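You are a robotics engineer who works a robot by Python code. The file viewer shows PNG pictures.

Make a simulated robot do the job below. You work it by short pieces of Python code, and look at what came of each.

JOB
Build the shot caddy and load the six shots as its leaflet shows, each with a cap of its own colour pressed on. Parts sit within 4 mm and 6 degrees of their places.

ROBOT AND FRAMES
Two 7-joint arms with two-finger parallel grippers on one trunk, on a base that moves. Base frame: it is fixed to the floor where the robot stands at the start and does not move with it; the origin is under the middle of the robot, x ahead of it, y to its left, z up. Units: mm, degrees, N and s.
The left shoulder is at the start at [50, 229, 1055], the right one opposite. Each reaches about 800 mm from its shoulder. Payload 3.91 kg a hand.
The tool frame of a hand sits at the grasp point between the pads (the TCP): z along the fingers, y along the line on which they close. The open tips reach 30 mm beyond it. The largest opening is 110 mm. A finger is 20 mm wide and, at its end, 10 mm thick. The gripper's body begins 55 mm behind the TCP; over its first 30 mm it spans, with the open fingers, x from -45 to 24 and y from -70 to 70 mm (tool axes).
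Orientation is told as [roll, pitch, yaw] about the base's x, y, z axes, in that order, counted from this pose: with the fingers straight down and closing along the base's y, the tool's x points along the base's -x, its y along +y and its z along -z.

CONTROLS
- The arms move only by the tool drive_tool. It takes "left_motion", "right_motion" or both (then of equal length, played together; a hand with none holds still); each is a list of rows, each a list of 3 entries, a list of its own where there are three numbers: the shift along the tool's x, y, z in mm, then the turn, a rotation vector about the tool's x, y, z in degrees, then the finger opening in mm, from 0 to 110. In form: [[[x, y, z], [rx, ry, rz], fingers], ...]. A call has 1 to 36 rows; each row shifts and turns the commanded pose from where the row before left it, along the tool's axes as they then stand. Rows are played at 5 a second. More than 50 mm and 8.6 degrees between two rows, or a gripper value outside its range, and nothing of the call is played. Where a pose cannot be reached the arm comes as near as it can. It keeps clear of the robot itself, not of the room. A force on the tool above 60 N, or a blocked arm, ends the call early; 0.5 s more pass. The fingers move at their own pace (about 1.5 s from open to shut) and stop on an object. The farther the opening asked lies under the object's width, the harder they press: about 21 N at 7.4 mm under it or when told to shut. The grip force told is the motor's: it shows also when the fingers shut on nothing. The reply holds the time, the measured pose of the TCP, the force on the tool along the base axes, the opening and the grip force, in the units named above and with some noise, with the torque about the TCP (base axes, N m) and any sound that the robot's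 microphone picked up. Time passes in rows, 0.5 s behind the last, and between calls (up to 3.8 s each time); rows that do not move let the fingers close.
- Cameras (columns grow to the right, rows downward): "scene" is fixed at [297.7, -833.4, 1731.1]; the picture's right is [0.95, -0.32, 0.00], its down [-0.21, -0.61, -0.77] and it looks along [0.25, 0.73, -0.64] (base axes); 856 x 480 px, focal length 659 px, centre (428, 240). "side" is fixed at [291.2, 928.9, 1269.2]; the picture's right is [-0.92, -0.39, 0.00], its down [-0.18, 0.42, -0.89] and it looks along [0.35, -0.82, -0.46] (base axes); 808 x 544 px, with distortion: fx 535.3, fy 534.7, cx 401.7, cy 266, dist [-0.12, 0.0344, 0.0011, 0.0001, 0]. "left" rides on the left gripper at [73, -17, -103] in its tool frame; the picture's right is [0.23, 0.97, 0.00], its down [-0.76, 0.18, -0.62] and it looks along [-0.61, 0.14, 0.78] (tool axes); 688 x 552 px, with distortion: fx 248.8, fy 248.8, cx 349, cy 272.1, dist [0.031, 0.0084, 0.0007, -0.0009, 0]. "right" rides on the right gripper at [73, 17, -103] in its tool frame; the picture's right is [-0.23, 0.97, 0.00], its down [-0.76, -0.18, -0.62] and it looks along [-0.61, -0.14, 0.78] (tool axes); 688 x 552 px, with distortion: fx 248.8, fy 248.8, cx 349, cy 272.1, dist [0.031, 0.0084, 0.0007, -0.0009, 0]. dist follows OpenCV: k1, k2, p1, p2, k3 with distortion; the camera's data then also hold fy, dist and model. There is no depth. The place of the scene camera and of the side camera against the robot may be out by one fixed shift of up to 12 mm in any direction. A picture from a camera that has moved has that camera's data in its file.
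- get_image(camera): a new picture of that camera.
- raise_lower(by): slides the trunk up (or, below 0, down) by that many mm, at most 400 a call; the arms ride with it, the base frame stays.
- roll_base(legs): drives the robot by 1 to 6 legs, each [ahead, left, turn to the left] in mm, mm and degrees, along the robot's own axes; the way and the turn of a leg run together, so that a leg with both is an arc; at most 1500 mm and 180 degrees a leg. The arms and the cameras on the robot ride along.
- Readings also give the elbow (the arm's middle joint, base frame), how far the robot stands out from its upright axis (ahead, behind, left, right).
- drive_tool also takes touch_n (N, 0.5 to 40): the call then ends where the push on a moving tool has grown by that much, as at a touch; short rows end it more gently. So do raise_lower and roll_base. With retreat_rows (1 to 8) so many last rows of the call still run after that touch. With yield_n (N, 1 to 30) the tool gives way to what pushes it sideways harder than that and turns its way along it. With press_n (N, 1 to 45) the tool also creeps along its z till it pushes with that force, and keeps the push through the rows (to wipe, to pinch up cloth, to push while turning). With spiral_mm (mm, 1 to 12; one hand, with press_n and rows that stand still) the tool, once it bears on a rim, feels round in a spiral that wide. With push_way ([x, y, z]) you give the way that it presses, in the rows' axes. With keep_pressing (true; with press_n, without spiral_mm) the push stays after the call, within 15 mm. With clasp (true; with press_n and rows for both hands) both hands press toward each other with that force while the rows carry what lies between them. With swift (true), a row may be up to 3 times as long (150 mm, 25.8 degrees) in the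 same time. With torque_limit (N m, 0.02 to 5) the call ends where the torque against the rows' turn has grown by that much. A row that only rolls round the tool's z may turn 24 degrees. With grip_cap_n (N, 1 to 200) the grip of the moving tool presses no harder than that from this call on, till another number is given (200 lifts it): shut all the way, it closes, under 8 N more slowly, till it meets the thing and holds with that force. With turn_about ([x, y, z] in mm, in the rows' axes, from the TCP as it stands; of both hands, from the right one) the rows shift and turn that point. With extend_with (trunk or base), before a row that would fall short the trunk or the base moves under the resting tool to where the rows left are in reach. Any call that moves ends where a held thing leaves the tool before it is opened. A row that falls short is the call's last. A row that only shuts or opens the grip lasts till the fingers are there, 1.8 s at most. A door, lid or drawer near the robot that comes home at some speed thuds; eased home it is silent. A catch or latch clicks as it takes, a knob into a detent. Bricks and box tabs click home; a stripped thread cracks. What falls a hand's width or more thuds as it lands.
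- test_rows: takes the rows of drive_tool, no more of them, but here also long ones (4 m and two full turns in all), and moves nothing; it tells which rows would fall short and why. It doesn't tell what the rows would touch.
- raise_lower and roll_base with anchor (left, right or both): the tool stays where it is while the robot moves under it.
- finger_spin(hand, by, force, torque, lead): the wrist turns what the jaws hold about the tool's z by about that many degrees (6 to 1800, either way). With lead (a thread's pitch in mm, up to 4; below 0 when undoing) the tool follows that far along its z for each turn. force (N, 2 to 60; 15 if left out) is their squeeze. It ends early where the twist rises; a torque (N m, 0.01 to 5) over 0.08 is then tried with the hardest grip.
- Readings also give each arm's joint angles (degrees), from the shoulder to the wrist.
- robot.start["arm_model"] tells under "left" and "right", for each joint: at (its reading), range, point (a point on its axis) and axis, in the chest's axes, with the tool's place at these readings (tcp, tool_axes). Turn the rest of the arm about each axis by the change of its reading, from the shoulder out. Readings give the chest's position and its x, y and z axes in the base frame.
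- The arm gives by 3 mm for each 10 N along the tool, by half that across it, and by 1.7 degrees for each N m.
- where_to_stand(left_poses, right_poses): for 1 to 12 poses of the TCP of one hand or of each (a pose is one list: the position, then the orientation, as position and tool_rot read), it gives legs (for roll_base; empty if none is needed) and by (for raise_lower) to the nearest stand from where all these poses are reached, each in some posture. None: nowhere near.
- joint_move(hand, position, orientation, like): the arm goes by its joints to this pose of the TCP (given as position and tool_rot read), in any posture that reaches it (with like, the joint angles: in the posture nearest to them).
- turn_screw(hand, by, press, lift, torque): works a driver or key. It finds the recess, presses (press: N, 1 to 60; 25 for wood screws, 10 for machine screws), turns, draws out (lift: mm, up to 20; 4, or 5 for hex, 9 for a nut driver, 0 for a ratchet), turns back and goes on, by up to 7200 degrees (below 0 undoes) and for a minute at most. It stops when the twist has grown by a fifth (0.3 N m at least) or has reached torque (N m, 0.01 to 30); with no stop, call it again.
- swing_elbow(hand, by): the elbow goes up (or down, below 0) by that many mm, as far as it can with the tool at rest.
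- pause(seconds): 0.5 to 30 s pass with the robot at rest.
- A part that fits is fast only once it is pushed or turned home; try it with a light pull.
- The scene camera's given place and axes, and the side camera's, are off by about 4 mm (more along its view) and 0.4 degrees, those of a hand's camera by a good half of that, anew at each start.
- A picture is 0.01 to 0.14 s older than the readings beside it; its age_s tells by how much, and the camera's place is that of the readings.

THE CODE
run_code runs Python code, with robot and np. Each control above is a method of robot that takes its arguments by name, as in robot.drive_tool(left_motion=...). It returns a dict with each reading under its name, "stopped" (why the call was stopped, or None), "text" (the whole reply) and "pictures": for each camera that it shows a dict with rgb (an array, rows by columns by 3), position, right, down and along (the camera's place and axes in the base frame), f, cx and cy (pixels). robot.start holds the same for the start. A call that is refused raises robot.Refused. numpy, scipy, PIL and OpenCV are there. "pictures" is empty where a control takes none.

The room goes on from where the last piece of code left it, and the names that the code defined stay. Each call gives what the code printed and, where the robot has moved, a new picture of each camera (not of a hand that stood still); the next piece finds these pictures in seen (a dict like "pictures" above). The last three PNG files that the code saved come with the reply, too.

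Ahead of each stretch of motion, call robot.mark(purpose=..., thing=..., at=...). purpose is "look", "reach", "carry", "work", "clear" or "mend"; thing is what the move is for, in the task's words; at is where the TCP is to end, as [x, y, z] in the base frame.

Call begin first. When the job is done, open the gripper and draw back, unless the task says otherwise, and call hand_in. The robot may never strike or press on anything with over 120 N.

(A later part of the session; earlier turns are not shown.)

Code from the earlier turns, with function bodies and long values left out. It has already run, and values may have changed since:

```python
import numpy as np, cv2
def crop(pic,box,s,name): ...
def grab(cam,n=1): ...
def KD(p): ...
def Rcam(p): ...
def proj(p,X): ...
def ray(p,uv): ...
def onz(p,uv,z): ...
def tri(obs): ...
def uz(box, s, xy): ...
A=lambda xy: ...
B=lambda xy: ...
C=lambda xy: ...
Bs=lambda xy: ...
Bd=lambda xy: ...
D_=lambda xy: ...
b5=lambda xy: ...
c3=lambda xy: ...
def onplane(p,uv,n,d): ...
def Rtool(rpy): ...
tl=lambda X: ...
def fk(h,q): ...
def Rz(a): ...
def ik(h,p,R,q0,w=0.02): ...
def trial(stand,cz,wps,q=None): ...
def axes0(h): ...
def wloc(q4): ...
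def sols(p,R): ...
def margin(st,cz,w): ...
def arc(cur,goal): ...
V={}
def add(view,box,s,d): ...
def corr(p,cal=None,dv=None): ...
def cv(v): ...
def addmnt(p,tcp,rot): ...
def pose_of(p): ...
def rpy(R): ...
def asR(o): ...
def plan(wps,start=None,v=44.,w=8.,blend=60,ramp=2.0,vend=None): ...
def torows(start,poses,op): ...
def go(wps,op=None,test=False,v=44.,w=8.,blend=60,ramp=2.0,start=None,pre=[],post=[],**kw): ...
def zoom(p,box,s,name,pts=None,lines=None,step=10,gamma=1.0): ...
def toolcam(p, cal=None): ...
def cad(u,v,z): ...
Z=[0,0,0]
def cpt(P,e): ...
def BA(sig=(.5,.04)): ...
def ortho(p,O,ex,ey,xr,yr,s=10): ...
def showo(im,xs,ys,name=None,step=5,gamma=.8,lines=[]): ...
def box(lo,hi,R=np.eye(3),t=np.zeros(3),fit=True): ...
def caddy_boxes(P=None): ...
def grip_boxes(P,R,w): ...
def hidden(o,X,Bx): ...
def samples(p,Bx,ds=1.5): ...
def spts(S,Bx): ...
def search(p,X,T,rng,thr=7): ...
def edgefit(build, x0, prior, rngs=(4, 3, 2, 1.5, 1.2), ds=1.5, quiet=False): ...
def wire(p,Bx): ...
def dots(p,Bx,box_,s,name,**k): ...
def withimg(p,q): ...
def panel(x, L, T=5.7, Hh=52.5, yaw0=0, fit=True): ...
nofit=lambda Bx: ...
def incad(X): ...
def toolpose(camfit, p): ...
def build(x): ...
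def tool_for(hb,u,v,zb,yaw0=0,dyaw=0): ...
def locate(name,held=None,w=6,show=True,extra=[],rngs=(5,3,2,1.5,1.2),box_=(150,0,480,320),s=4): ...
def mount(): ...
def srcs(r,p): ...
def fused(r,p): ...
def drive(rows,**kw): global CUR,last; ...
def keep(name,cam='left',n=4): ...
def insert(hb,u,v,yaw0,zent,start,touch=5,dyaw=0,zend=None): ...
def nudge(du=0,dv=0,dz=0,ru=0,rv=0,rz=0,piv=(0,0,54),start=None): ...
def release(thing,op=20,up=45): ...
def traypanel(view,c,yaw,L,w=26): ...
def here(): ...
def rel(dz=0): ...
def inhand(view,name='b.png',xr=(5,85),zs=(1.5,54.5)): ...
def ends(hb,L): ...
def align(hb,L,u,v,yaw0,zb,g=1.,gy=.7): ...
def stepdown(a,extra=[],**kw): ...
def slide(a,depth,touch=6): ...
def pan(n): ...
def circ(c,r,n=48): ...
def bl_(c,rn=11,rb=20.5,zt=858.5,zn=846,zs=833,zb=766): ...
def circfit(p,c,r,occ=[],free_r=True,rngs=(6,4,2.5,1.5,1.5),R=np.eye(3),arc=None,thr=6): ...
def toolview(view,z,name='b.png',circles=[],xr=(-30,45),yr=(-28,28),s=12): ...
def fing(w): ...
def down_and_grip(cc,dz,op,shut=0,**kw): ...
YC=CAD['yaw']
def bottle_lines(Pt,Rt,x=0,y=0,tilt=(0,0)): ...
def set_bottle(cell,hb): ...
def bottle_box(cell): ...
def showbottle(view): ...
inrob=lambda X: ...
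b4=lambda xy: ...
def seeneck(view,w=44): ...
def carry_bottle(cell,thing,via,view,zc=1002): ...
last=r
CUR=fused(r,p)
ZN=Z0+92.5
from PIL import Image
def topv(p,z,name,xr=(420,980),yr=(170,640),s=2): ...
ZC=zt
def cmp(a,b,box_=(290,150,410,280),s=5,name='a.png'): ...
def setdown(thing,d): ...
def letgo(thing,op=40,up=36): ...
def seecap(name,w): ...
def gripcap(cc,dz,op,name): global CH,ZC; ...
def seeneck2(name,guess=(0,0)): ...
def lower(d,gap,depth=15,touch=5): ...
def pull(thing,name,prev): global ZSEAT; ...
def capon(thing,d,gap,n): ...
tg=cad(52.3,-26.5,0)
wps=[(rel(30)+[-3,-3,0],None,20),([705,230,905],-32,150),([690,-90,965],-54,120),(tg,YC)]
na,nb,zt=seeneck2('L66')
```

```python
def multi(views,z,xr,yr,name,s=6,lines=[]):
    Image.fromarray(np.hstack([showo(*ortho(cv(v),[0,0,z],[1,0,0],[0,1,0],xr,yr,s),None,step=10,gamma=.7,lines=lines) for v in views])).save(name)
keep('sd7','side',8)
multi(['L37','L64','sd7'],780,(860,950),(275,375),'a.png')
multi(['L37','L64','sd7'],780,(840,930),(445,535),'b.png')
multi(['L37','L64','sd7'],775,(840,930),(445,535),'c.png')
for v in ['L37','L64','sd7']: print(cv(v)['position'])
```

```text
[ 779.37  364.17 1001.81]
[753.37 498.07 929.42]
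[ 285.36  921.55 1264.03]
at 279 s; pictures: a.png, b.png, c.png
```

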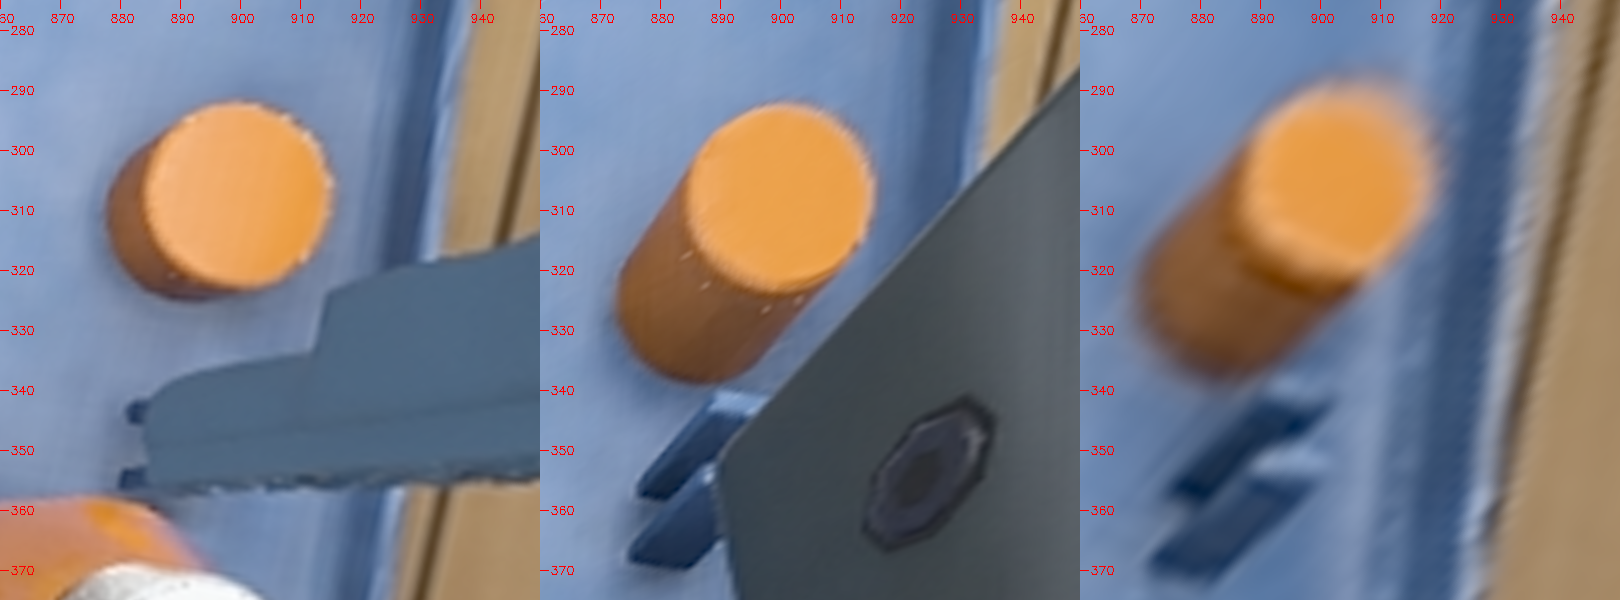

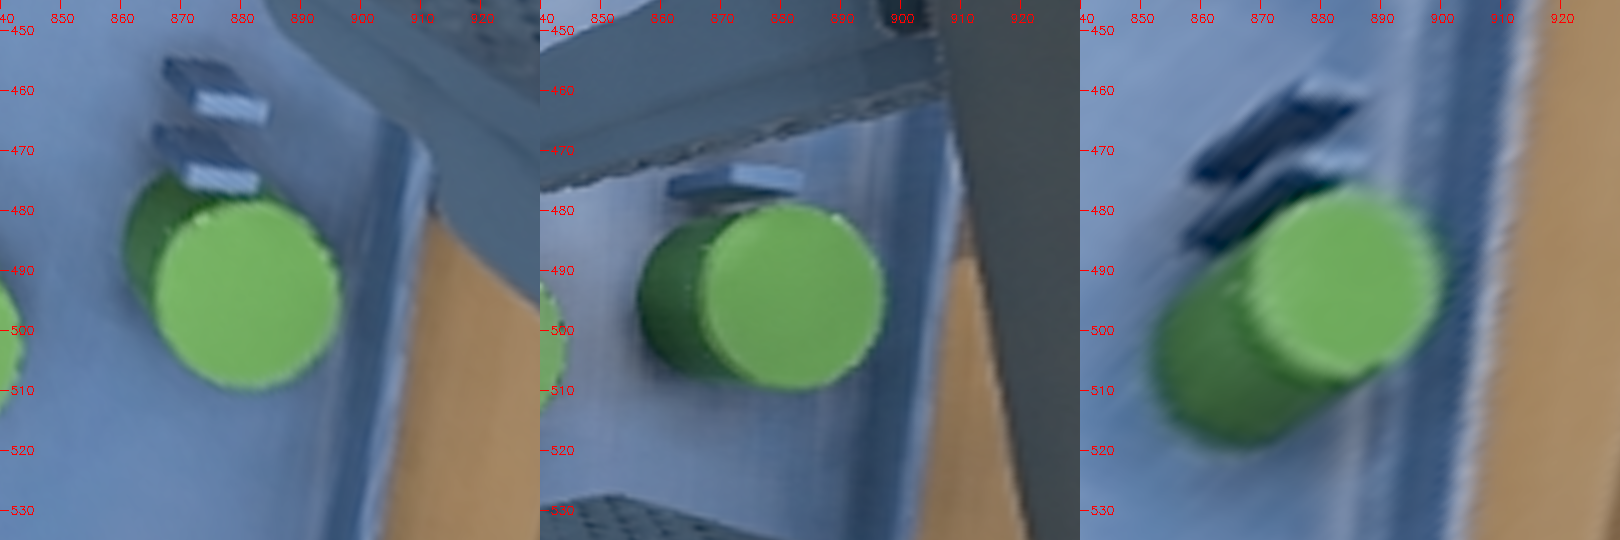

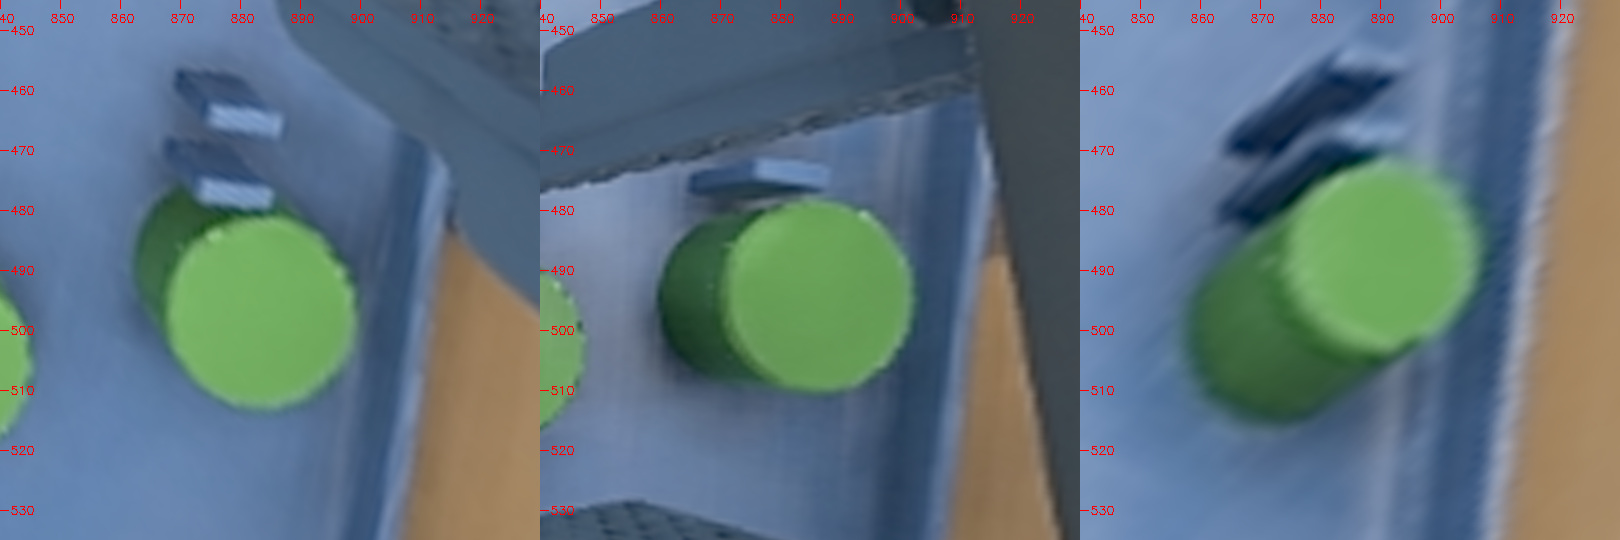

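```python
setdown('green cap',5.3)
letgo('green cap')
keep('L70')
robot.mark(purpose='reach',thing='orange cap',at=[899,305,802])
r=go([([680,-60,938],-52,120),([705,260,885],-38,130),([880,303,836],-31,25),([899,305,824],-31)],op=40,post=[[Z,Z,40]])
cc=seecap('L71',40)
print(last['left_elbow'])
def fingl(cc,w): return [np.array([[-10,s*w/2],[10,s*w/2],[10,s*(w/2+10)],[-10,s*(w/2+10)],[-10,s*w/2]])+cc[:2] for s in(-1,1)]
showo(*ortho(toolcam(V['L71']),[0,0,CUR[0][2]-777],[1,0,0],[0,1,0],(-45,45),(-45,45),10),'a.png',step=5,lines=fingl(cc,40),gamma=.8);
```

```text
t 280.1 pos [ 711.9  -254.04  894.33] rpy [  0.08   0.01 -55.81] | -cmd [0.3  0.62 0.24] [0.08 0.01 0.31] | F [0.1, 0.6, 2.4] T [0.05, 0.01, -0.01] w 30.1 21.0 q [ 81.  32. -81.  59.  81. -90.  26.] cz 1129.4  ['stops so far: 1']
t 281.5 pos [ 711.76 -253.05  928.38] rpy [  0.07  -0.01 -56.26] | -cmd [ 0.16  1.61 -1.71] [ 0.07 -0.01 -0.14] | F [0.5, -0.1, 0.0] T [-0.02, 0.01, 0.0] w 40.1 0.0 q [ 84.  32. -79.  60.  82. -94.  26.] cz 1129.3  ['stops so far: 1']
t 285.8 pos [898.9  305.87 823.58] rpy [ -0.03   0.06 -30.87] | -cmd [-0.09  0.87 -0.42] [-0.03  0.06  0.13] | F [0.2, 0.6, -0.1] T [-0.03, 0.01, 0.02] w 40.1 0.1 q [ 69.  94. -98.  57. 108. -67. -16.] cz 1124.7  ['stops so far: 1']
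circle [ 1.09  0.72 42.08] r 15.13 n 90 med 0.148
[898.29 307.06 781.5 ]
[621.3, 359.7, 1123.0]
at 286 s; pictures: scene, left, side, b.png, a.png
```

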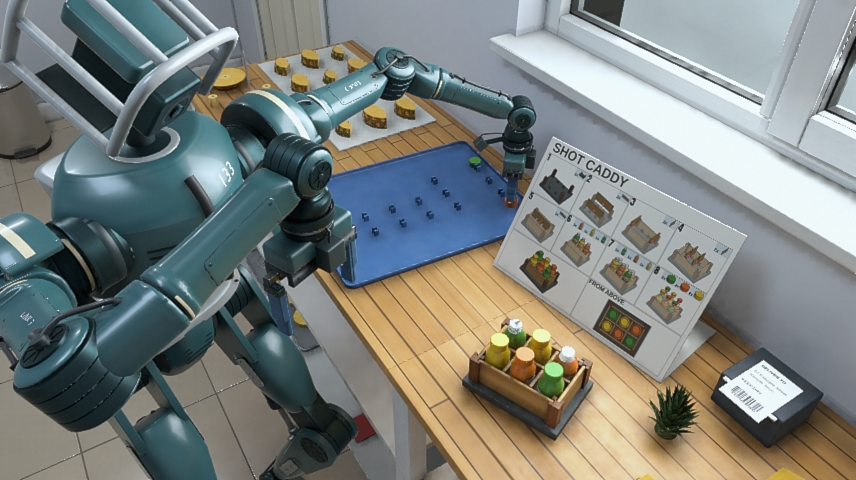

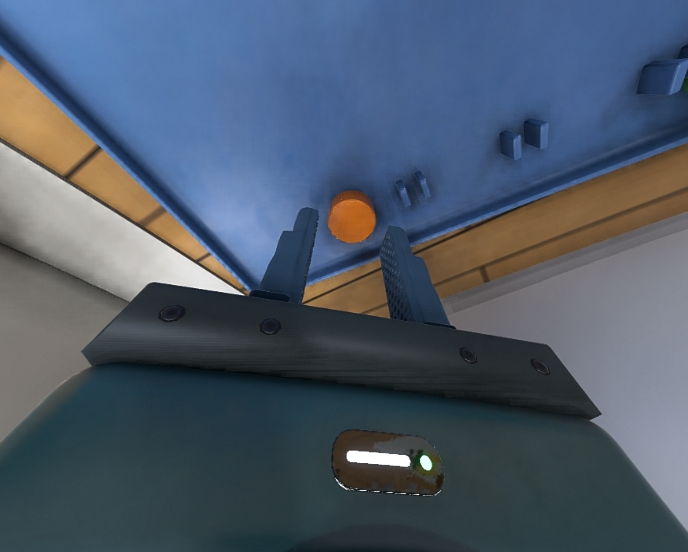

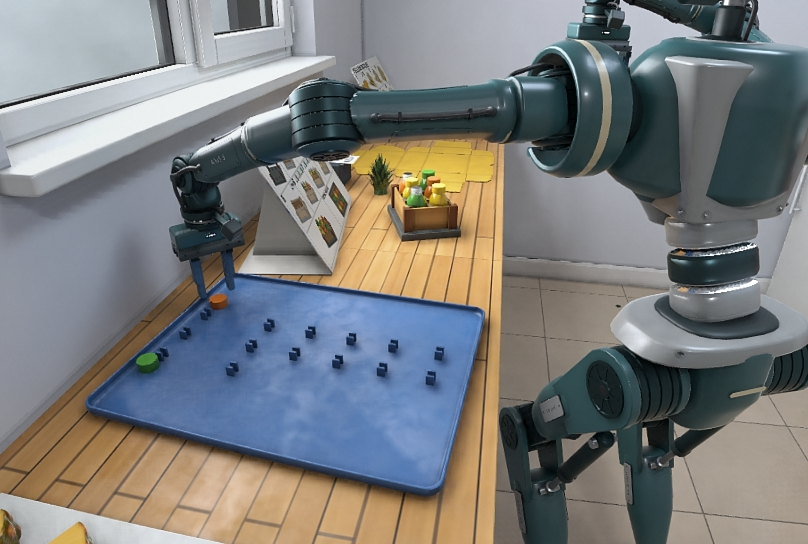

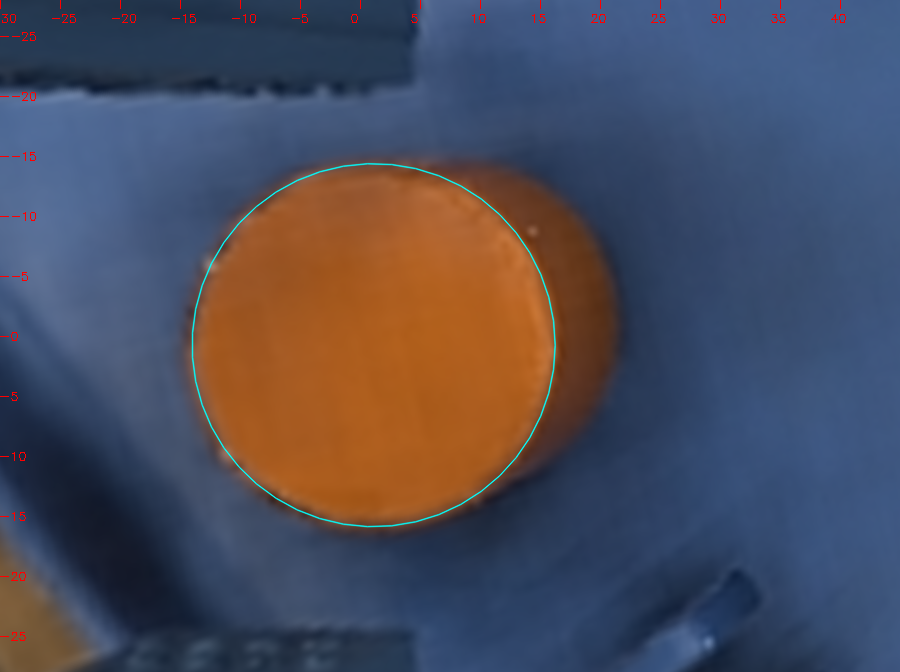

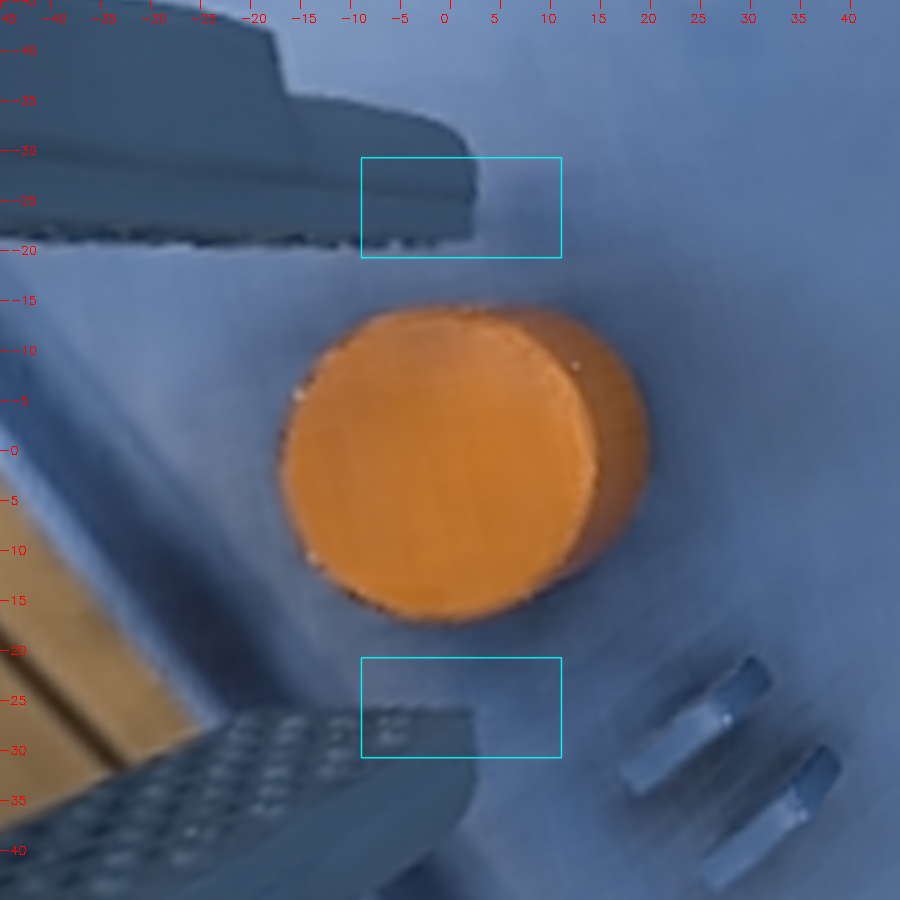

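```python
a=circfit(toolcam(V['L66']),[-1,49.5,74.7],11.41,[],arc=(20,250),free_r=False,rngs=(3,2,1.5,1))
tgBR=tg+Rtool([0,0,YC])@[a[0][0],a[0][1],0]; print(incad(tgBR))
gripcap([0.8,0.7],22,40,'L72')
toolview('L72',ZC,'a.png',circles=[(CH[0],CH[1],14.4)])
robot.mark(purpose='carry',thing='orange cap',at=[tgBR[0],tgBR[1],894])
r=go([(rel(28)+[-3,0,0],None,18),([700,262,895],-38,130),([695,-70,965],-54,120),(tgBR,YC)],op=0,post=[[Z,Z,0]]*2)
na,nb,zt=seeneck2('L73'); print(na,nb,CH)
```

```text
circle [ 0.09 49.69 74.7 ] r 11.41 n 59 med 0.188
[[ 52.21  23.19 945.  ]]
t 287.2 pos [898.57 307.72 799.26] rpy [ -0.01   0.05 -30.86] | -cmd [-0.1   1.71 -2.74] [-0.01  0.05  0.14] | F [-0.3, -1.1, 1.3] T [0.0, 0.01, -0.02] w 30.2 21.5 q [  67.   91. -101.   55.  112.  -63.  -18.] cz 1124.7  ['stops so far: 1']
circle [-0.23 -0.11 17.76] r 15.08 n 78 med 0.168
t 291.5 pos [ 753.51 -224.62  944.17] rpy [  0.07  -0.07 -56.37] | -cmd [ 0.64  0.19 -0.83] [ 0.07 -0.07 -0.25] | F [-1.4, -0.4, -0.4] T [0.01, 0.0, -0.04] w 30.1 20.8 q [ 84.  36. -76.  58.  80. -96.  19.] cz 1128.2  ['stops so far: 1']
edges [146] med px 0.196 x [-4.09 -0.1  -0.13  0.02 -1.11 -0.66]
tool in caddy [ 52.65  22.26 944.27] [ 1.32  0.2  -0.06]
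zt 72.66549774846874 73.74414112459397
circle [ 0.34  0.06 86.7 ] r 11.65 n 60 med 0.09200000000000001
circle [-0.09  0.41 73.2 ] r 10.41 n 36 med 0.10800000000000001
[-0.09  0.41 73.2 ] [-0.06  0.06 73.2 ] [-0.23 -0.11 17.76]
at 292 s; pictures: scene, left, side, a.png, b.png
```

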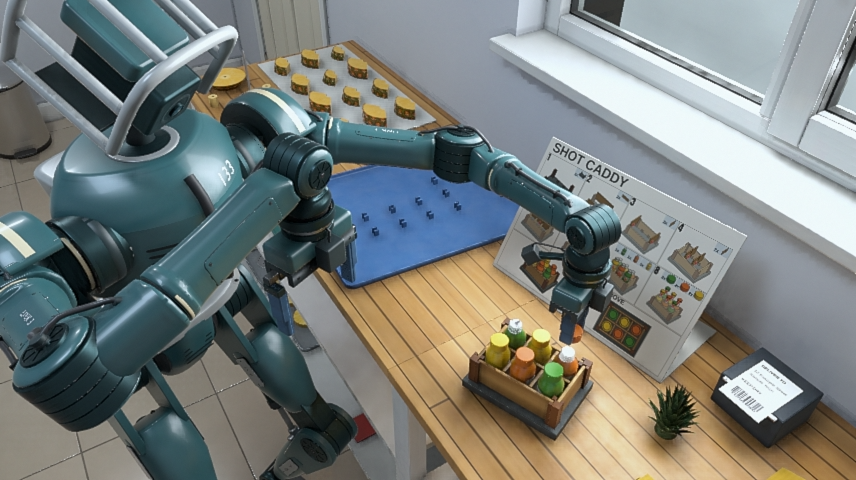

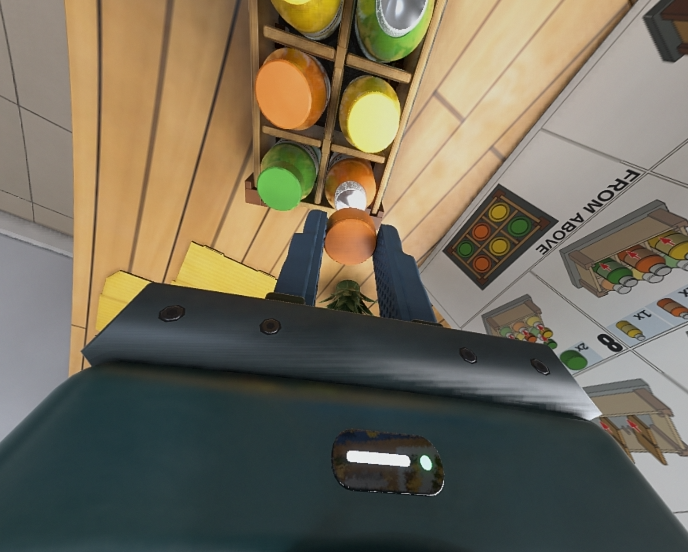

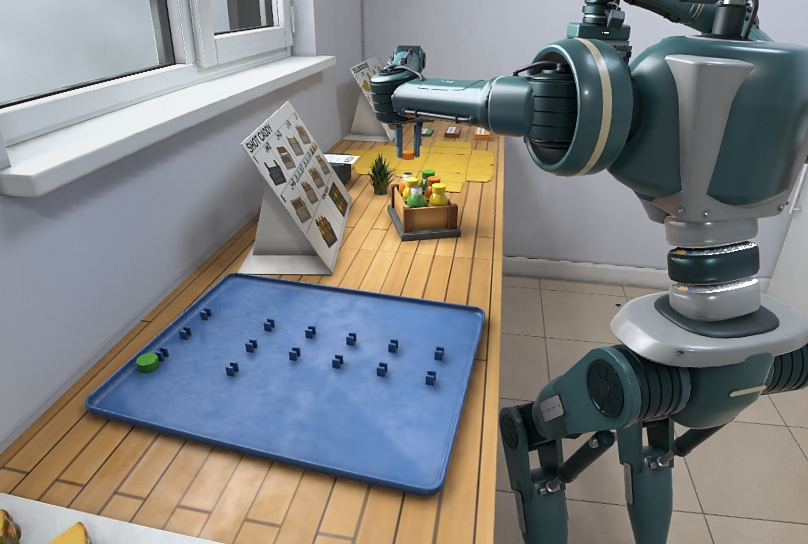

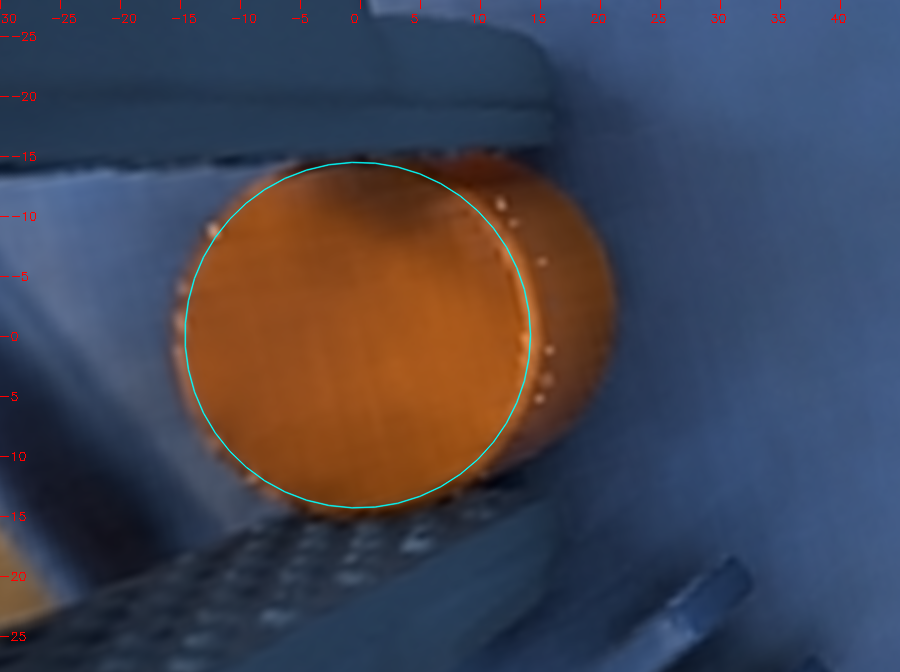

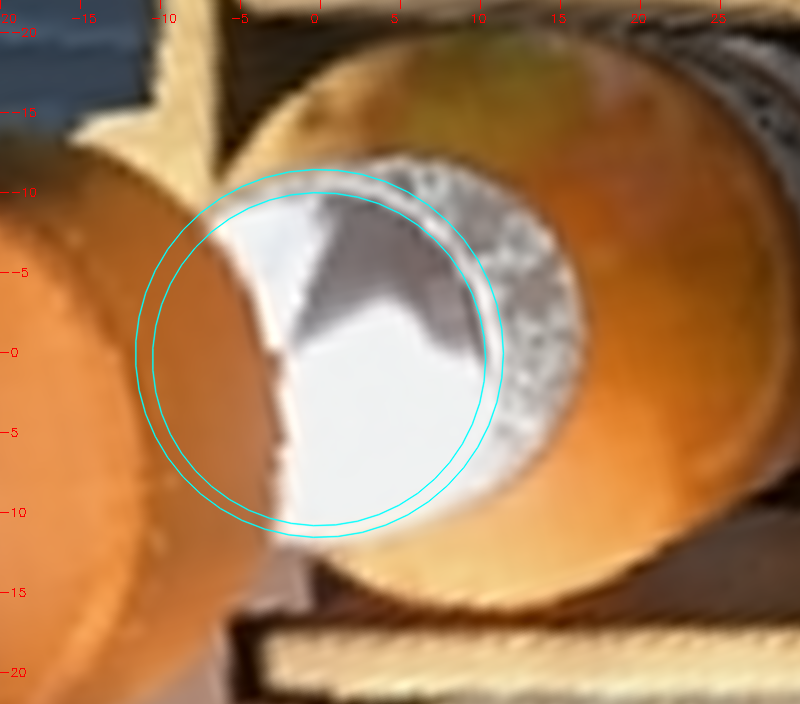

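```python
capon('orange cap',[0.8,0.2],39.2,74)
```

```text
t 295.4 pos [ 752.86 -223.15  894.23] rpy [  0.07  -0.04 -56.27] | -cmd [0.27 0.89 0.  ] [ 0.07 -0.04 -0.15] | F [0.0, 0.2, -0.6] T [0.03, 0.01, 0.0] w 30.1 21.4 q [ 79.  36. -76.  58.  79. -91.  19.] cz 1128.1 STOP stopped in row 16 (left hand): the force on the tool changed by as muc ['heard: snap', 'stops so far: 1']
t 296.3 pos [ 752.37 -223.29  893.52] rpy [  0.13  -0.17 -56.19] | -cmd [-0.22  0.74  0.  ] [ 0.13 -0.17 -0.07] | F [0.1, 1.2, 11.7] T [0.08, 0.01, 0.02] w 30.1 21.1 q [ 79.  36. -76.  57.  78. -91.  19.] cz 1127.7  ['stops so far: 1']
t 297.6 pos [ 752.05 -224.15  897.71] rpy [  0.11  -0.02 -56.22] | -cmd [-0.54 -0.12 -1.31] [ 0.11 -0.02 -0.1 ] | F [0.6, 0.5, -1.2] T [0.02, 0.01, 0.01] w 30.1 20.7 q [ 79.  36. -76.  58.  78. -91.  19.] cz 1127.5  ['stops so far: 1']
['left_mean force: [-0.05, -0.27, -0.82]'] rose 4.188409027596663
at 298 s; pictures: scene, left, side, a.png
```

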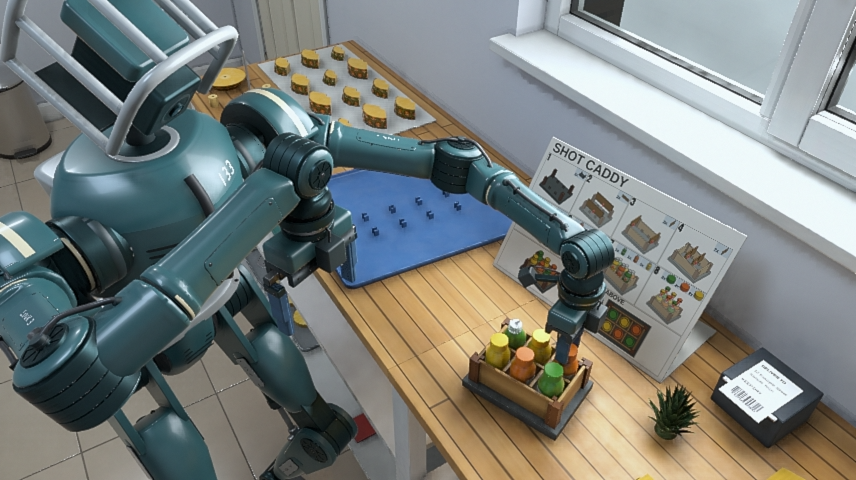

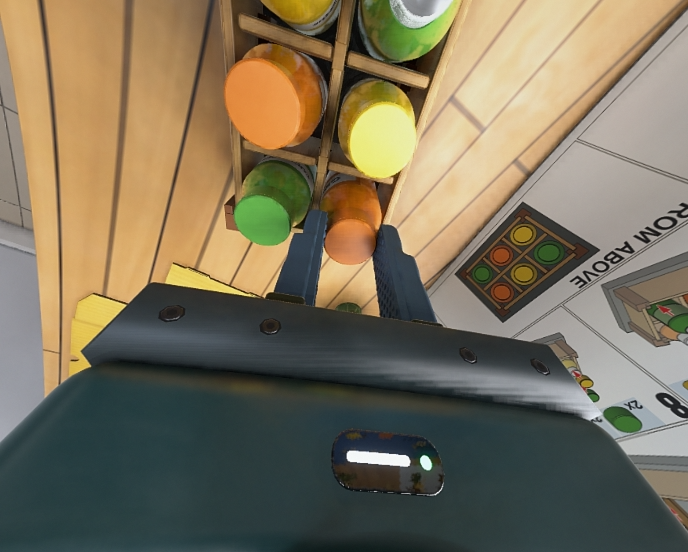

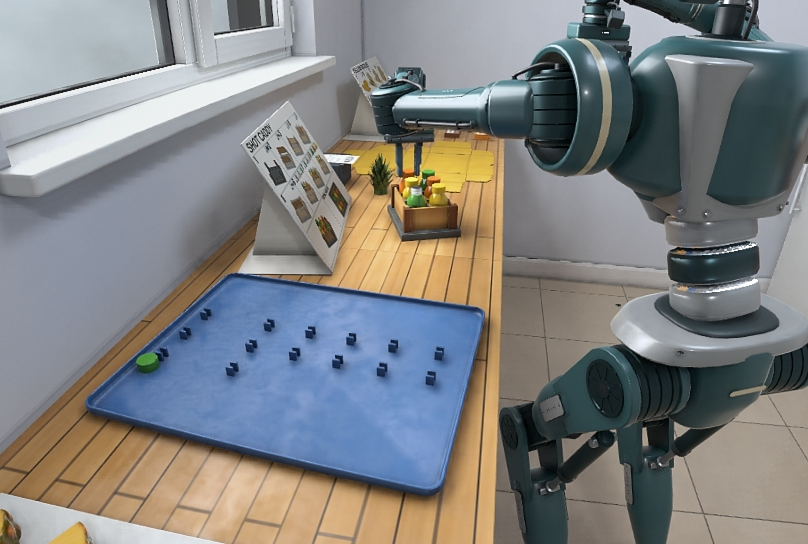

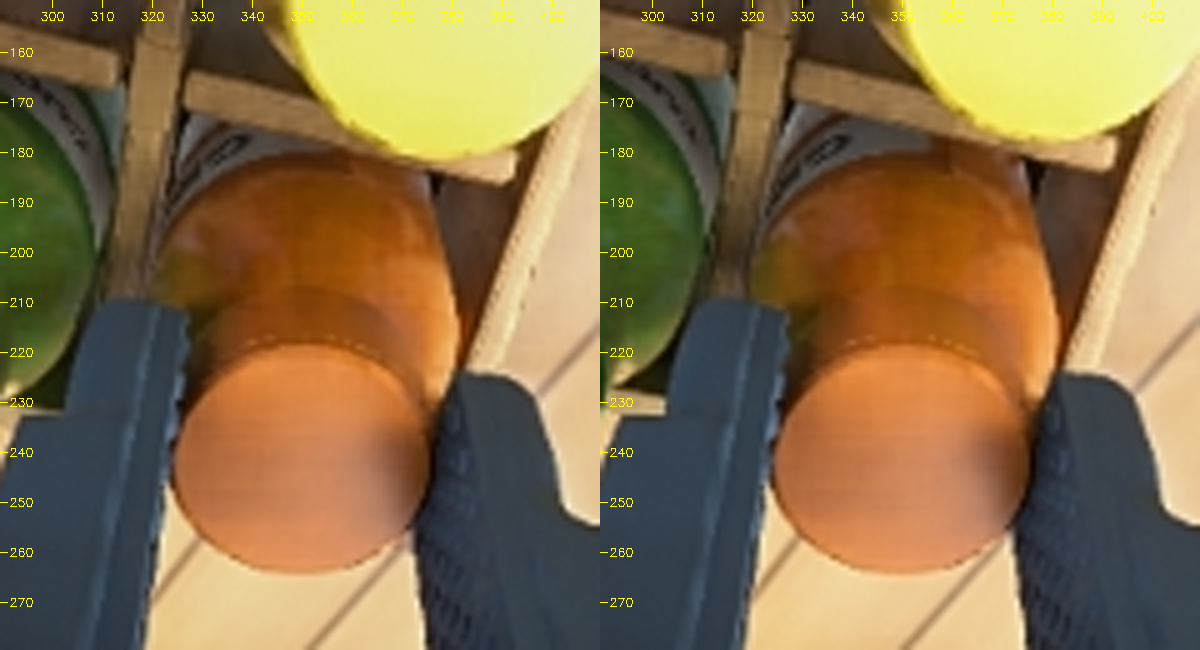

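```python
RG=Rtool([0,-6,44]); print(RG[:,2])
wps=[([690,-50,938],-45,120),([705,260,890],[0,-2,0],150),([860,474,836],RG,25),([878.8,489.8,824],RG)]
go([(rel(31),None,10)]+wps[:-1]+[(wps[-1][0],RG,3),([878.8,489.8,801],RG)],op=37,test=True)
setdown('orange cap',5.2)
letgo('orange cap')
keep('L77')
robot.mark(purpose='reach',thing='green cap',at=[878.8,489.8,802.5])
r=go(wps,op=37,post=[[Z,Z,37]])
keep('L78'); print(last['left_elbow'])
cw,r_=circfit(cv('L78'),[880.5,494,781.5],15.2,grip_boxes(CUR[0],CUR[1],37)[1:])
def foot(P,R,w):
    return [(P+np.array([[-10,s*w/2,30],[10,s*w/2,30],[10,s*(w/2+10),30],[-10,s*(w/2+10),30],[-10,s*w/2,30]])@R.T)[:,:2] for s in(-1,1)]
g=CUR[0]+CUR[1]@[0,0,25]; d=(cw-g)*[1,1,0]; print('shift',d)
Image.fromarray(np.hstack([showo(*ortho(cv('L78'),[0,0,z],[1,0,0],[0,1,0],(845,920),(455,535),9),None,step=5,gamma=.7,lines=foot(CUR[0]+d,CUR[1],37)+[circ(cw,15.3)[:,:2]]) for z in (780,772)])).save('a.png')
```

```text
[ 0.08  0.07 -0.99]
21 every row is in reach
t 298.4 pos [ 751.98 -223.47  893.63] rpy [ -0.    -0.12 -56.21] | -cmd [-0.61  0.57 -0.2 ] [-0.   -0.12 -0.09] | F [-0.2, -0.2, 2.6] T [-0.01, 0.05, 0.02] w 30.1 21.1 q [ 79.  36. -76.  58.  78. -91.  19.] cz 1127.6  ['stops so far: 1']
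t 299.8 pos [ 751.88 -223.71  929.18] rpy [  0.04  -0.1  -56.2 ] | -cmd [-0.71  0.32 -0.64] [ 0.04 -0.1  -0.08] | F [-0.6, -0.3, -0.2] T [0.02, 0.01, 0.02] w 40.2 0.1 q [ 82.  36. -75.  58.  79. -95.  19.] cz 1127.5  ['stops so far: 1']
t 304.2 pos [877.68 492.39 823.34] rpy [ 0.16 -5.71 44.  ] | -cmd [-1.13  2.59 -0.65] [0.16 0.28 0.  ] | F [0.1, 0.4, -0.1] T [0.02, 0.0, 0.04] w 37.2 0.0 q [  83.  100. -127.   38.  124.  -61.   30.] cz 1129.8  ['stops so far: 1']
[598.7, 387.9, 1125.4]
circle [879.55 494.37 781.5 ] r 15.24 n 90 med 0.12
shift [ 0.13  0.2  -0.  ]
at 304 s; pictures: scene, left, side, a.png
```

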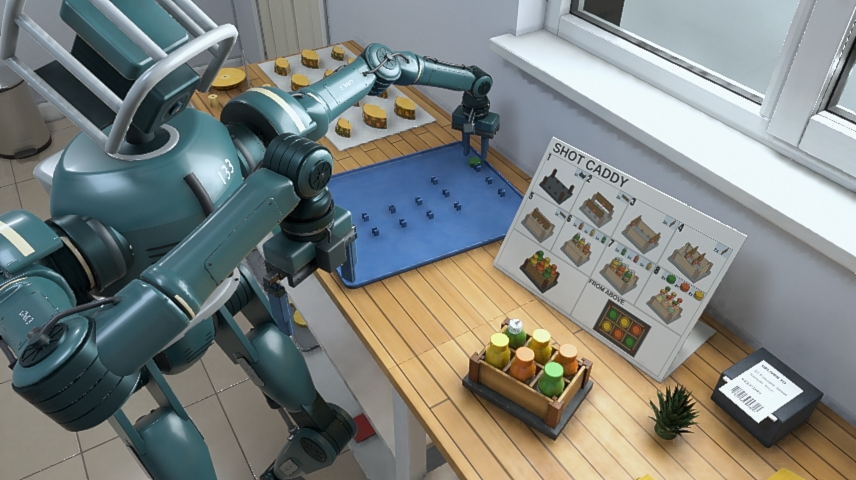

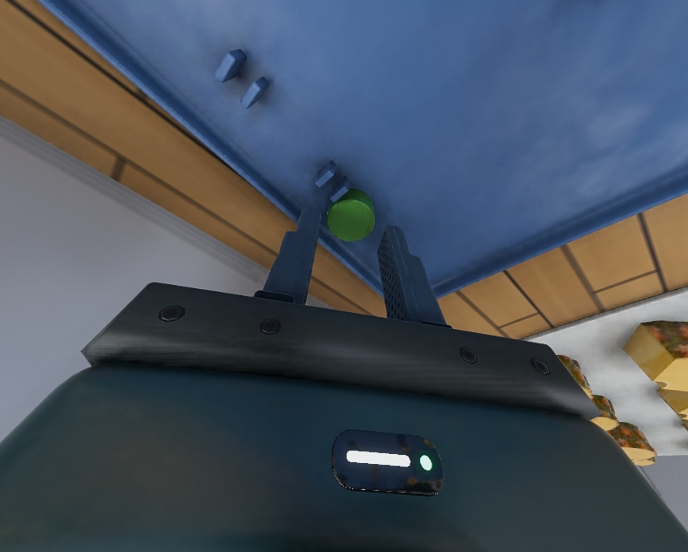

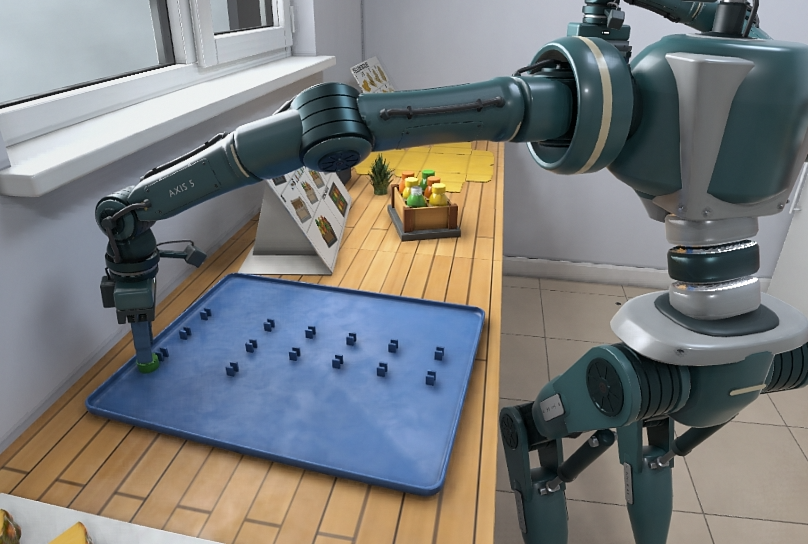

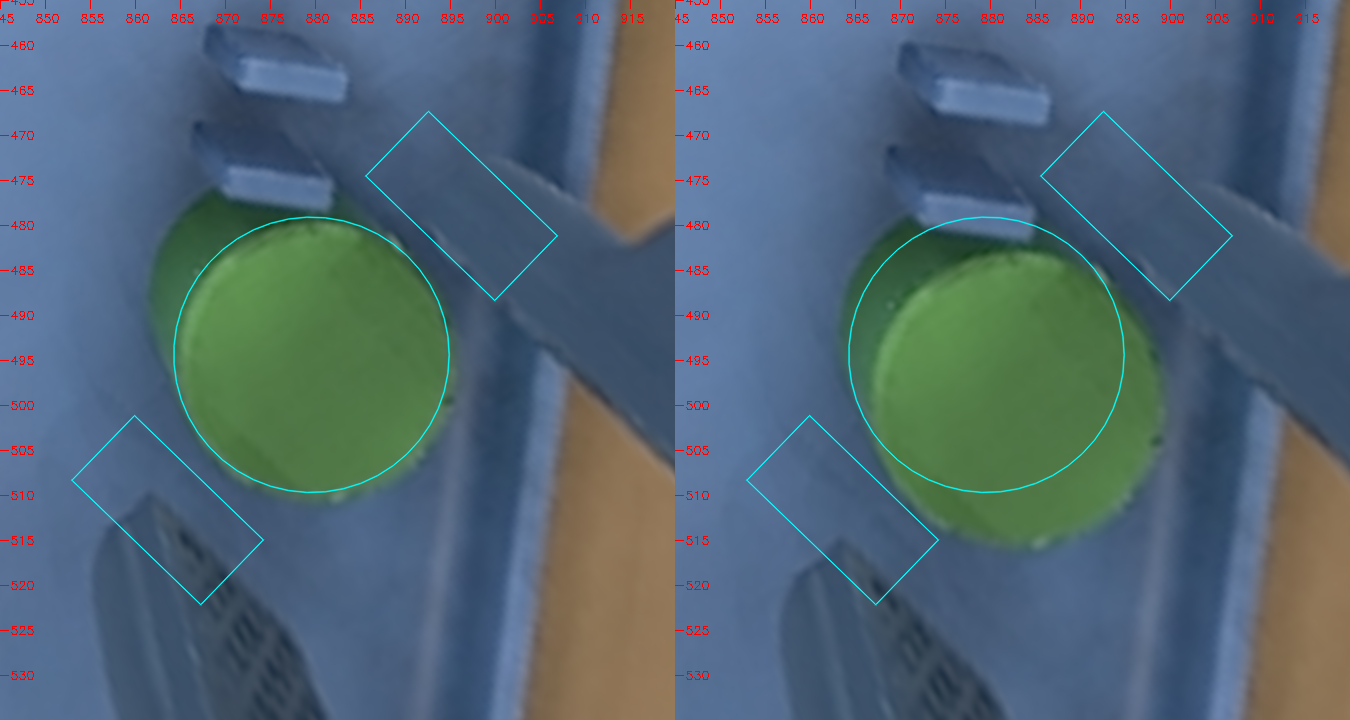

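```python
r=go([(rel(-20.8)+[-0.3,0.1,0],RG)],op=37,v=5,ramp=0,touch_n=3)
if not r['stopped']:
    r=drive([[Z,Z,0]])
keep('L79')
cw2,r_=circfit(cv('L79'),cw,15.2,grip_boxes(CUR[0],CUR[1],30.5)[1:])
CHT=(cw2-CUR[0])@CUR[1]; print(CHT)
zoom(V['L79'],(280,160,420,290),7,'a.png',gamma=.7,lines=[]);
```

```text
t 305.7 pos [877.13 492.44 802.46] rpy [ 0.19 -5.82 44.02] | -cmd [-1.38  2.55 -0.73] [0.19 0.18 0.02] | F [-0.4, 0.2, 1.0] T [-0.01, 0.01, 0.01] w 37.2 0.0 q [  87.   96. -141.   35.  136.  -57.   26.] cz 1129.8  ['stops so far: 1']
t 306.3 pos [877.13 492.43 802.45] rpy [ 0.15 -5.82 44.02] | -cmd [-1.37  2.53 -0.74] [0.15 0.18 0.02] | F [-0.4, 0.6, 0.7] T [0.02, -0.04, 0.01] w 29.8 20.9 q [  87.   96. -141.   35.  136.  -57.   26.] cz 1129.8  ['stops so far: 1']
circle [878.69 493.58 781.5 ] r 15.08 n 68 med 0.15600000000000003
[ 0.21 -0.3  21.04]
at 306 s; pictures: scene, left, side, a.png
```

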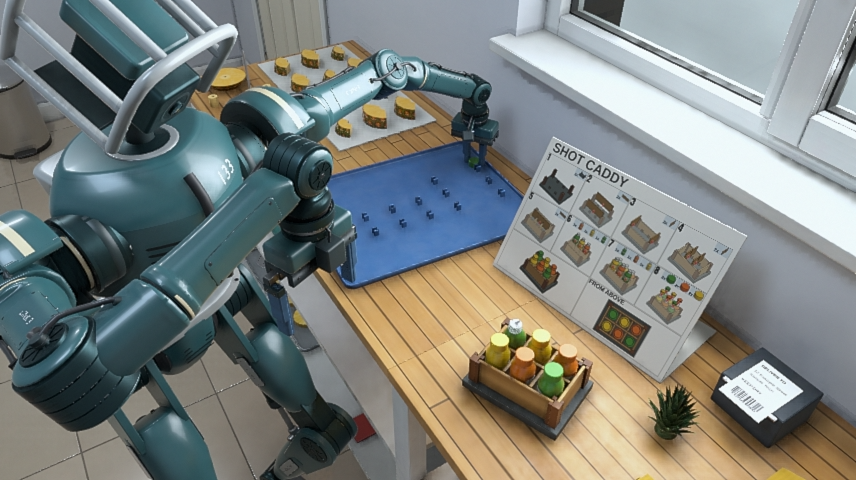

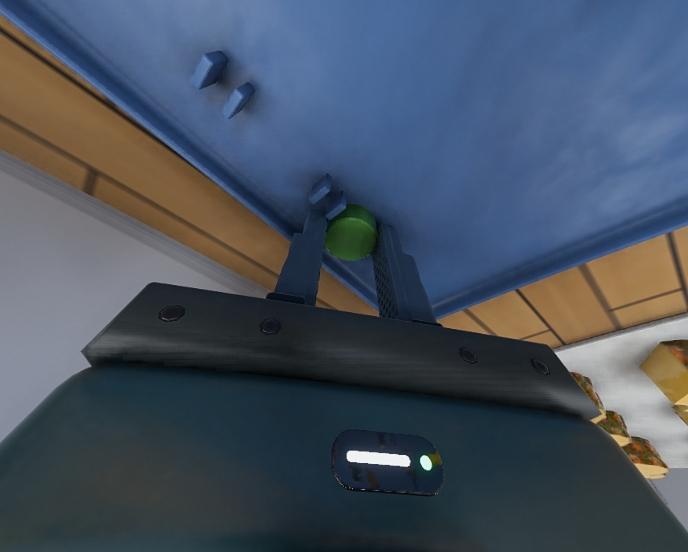

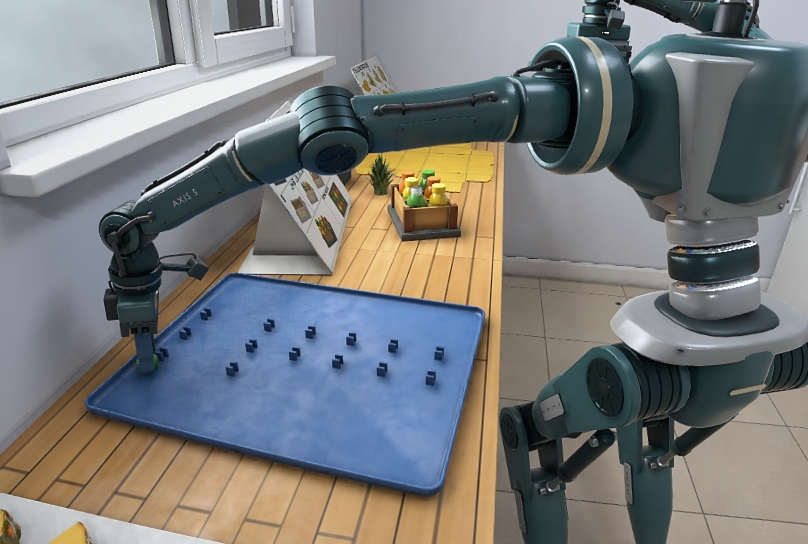

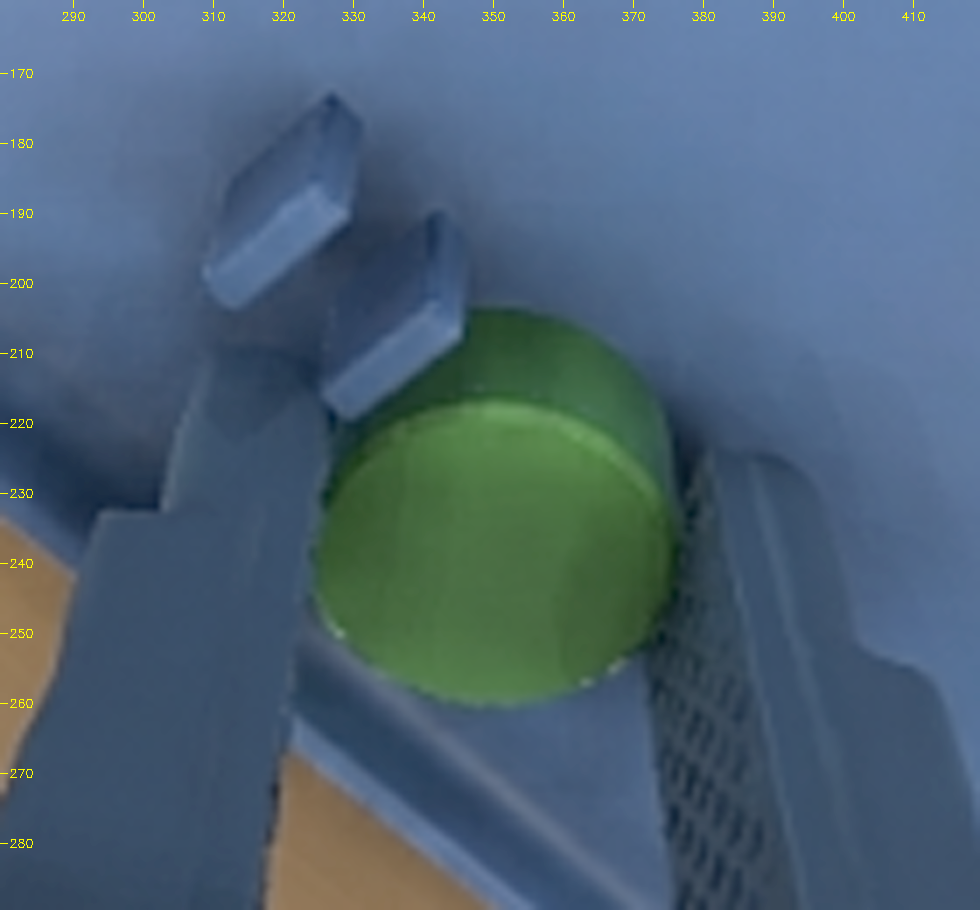

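```python
RB=Rtool([0,-5.85,YC]); RL=Rtool([0,0,YC])
tg=cad(-53.1,24.4,0); tg[2]=947
robot.mark(purpose='carry',thing='green cap',at=[tg[0],tg[1],896])
wps=[(rel(27)+[0,0.8,0],None,8),([850,470,842],None,25),([705,250,900],[0,-6,0],150),([680,-30,965],[0,-6,-50],100),(tg,RB)]
r=go(wps,op=0,post=[[Z,Z,0]]*2)
c,Pt,Rt=locate('L80',held=([-17,-15.5,19.5],[17,15.5,38]),w=30,show=False)
cam=cv('L80'); zn=871.5+((CUR[0][2]-871.5)-(Pt[2]-ZN))/2; print(zn)
capw=CUR[0]+CUR[1]@CHT
cw3,_=circfit(cam,capw,15.1,grip_boxes(CUR[0],CUR[1],30.5)[1:],rngs=(1.5,1))
b=circfit(cam,[capw[0],capw[1],zn-13.5],11.65,[],arc=(-90,60),free_r=False,rngs=(3,2,1.5,1),R=RL)[0]
a=circfit(cam,[b[0],b[1],zn],10.41,[],free_r=False,arc=(-115,85),rngs=(1.5,1),R=RL)[0]
O=np.array([capw[0],capw[1],zn]); la,lb=(a-O)@RL,(b-O)@RL-[.4,0,0]; print(la,lb,(cw3-capw)@RL,'gap',capw[2]-15.5-zn)
showo(*ortho(cam,O,RL[:,0],RL[:,1],(-20,30),(-22,22),16),'b.png',step=5,lines=[circ(la,10.41)[:,:2],circ(lb,11.5)[:,:2]],gamma=1)
cmp('L79','L80',(300,180,400,280),6)
```

```text
t 310.7 pos [ 695.25 -135.43  946.7 ] rpy [  0.14  -5.61 -56.22] | -cmd [ 0.09  1.28 -0.3 ] [ 0.14  0.24 -0.09] | F [0.8, 0.4, -0.2] T [0.0, 0.02, -0.02] w 29.8 21.4 q [ 77.  58. -72.  98.  81. -94.  36.] cz 1127.7  ['stops so far: 1']
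edges [528] med px 0.18000000000000002 x [ 0.8  -0.38  0.47  0.01  0.    0.  ]
tool in caddy [-54.22  25.97 946.1 ] [ 0.14 -5.62 -0.09]
871.3139196414954
circle [ 695.89 -137.    925.74] r 14.96 n 72 med 0.20800000000000002
circle [ 697.2  -137.17  857.81] r 11.65 n 60 med 0.08000000000000002
circle [ 696.92 -137.64  871.31] r 10.41 n 58 med 0.45599999999999996
[-0.92  0.41  0.  ] [-1.09  0.9  13.5 ] [ 0.18 -0.09  0.  ] gap 38.92937347432451
at 311 s; pictures: scene, left, side, b.png, a.png
```

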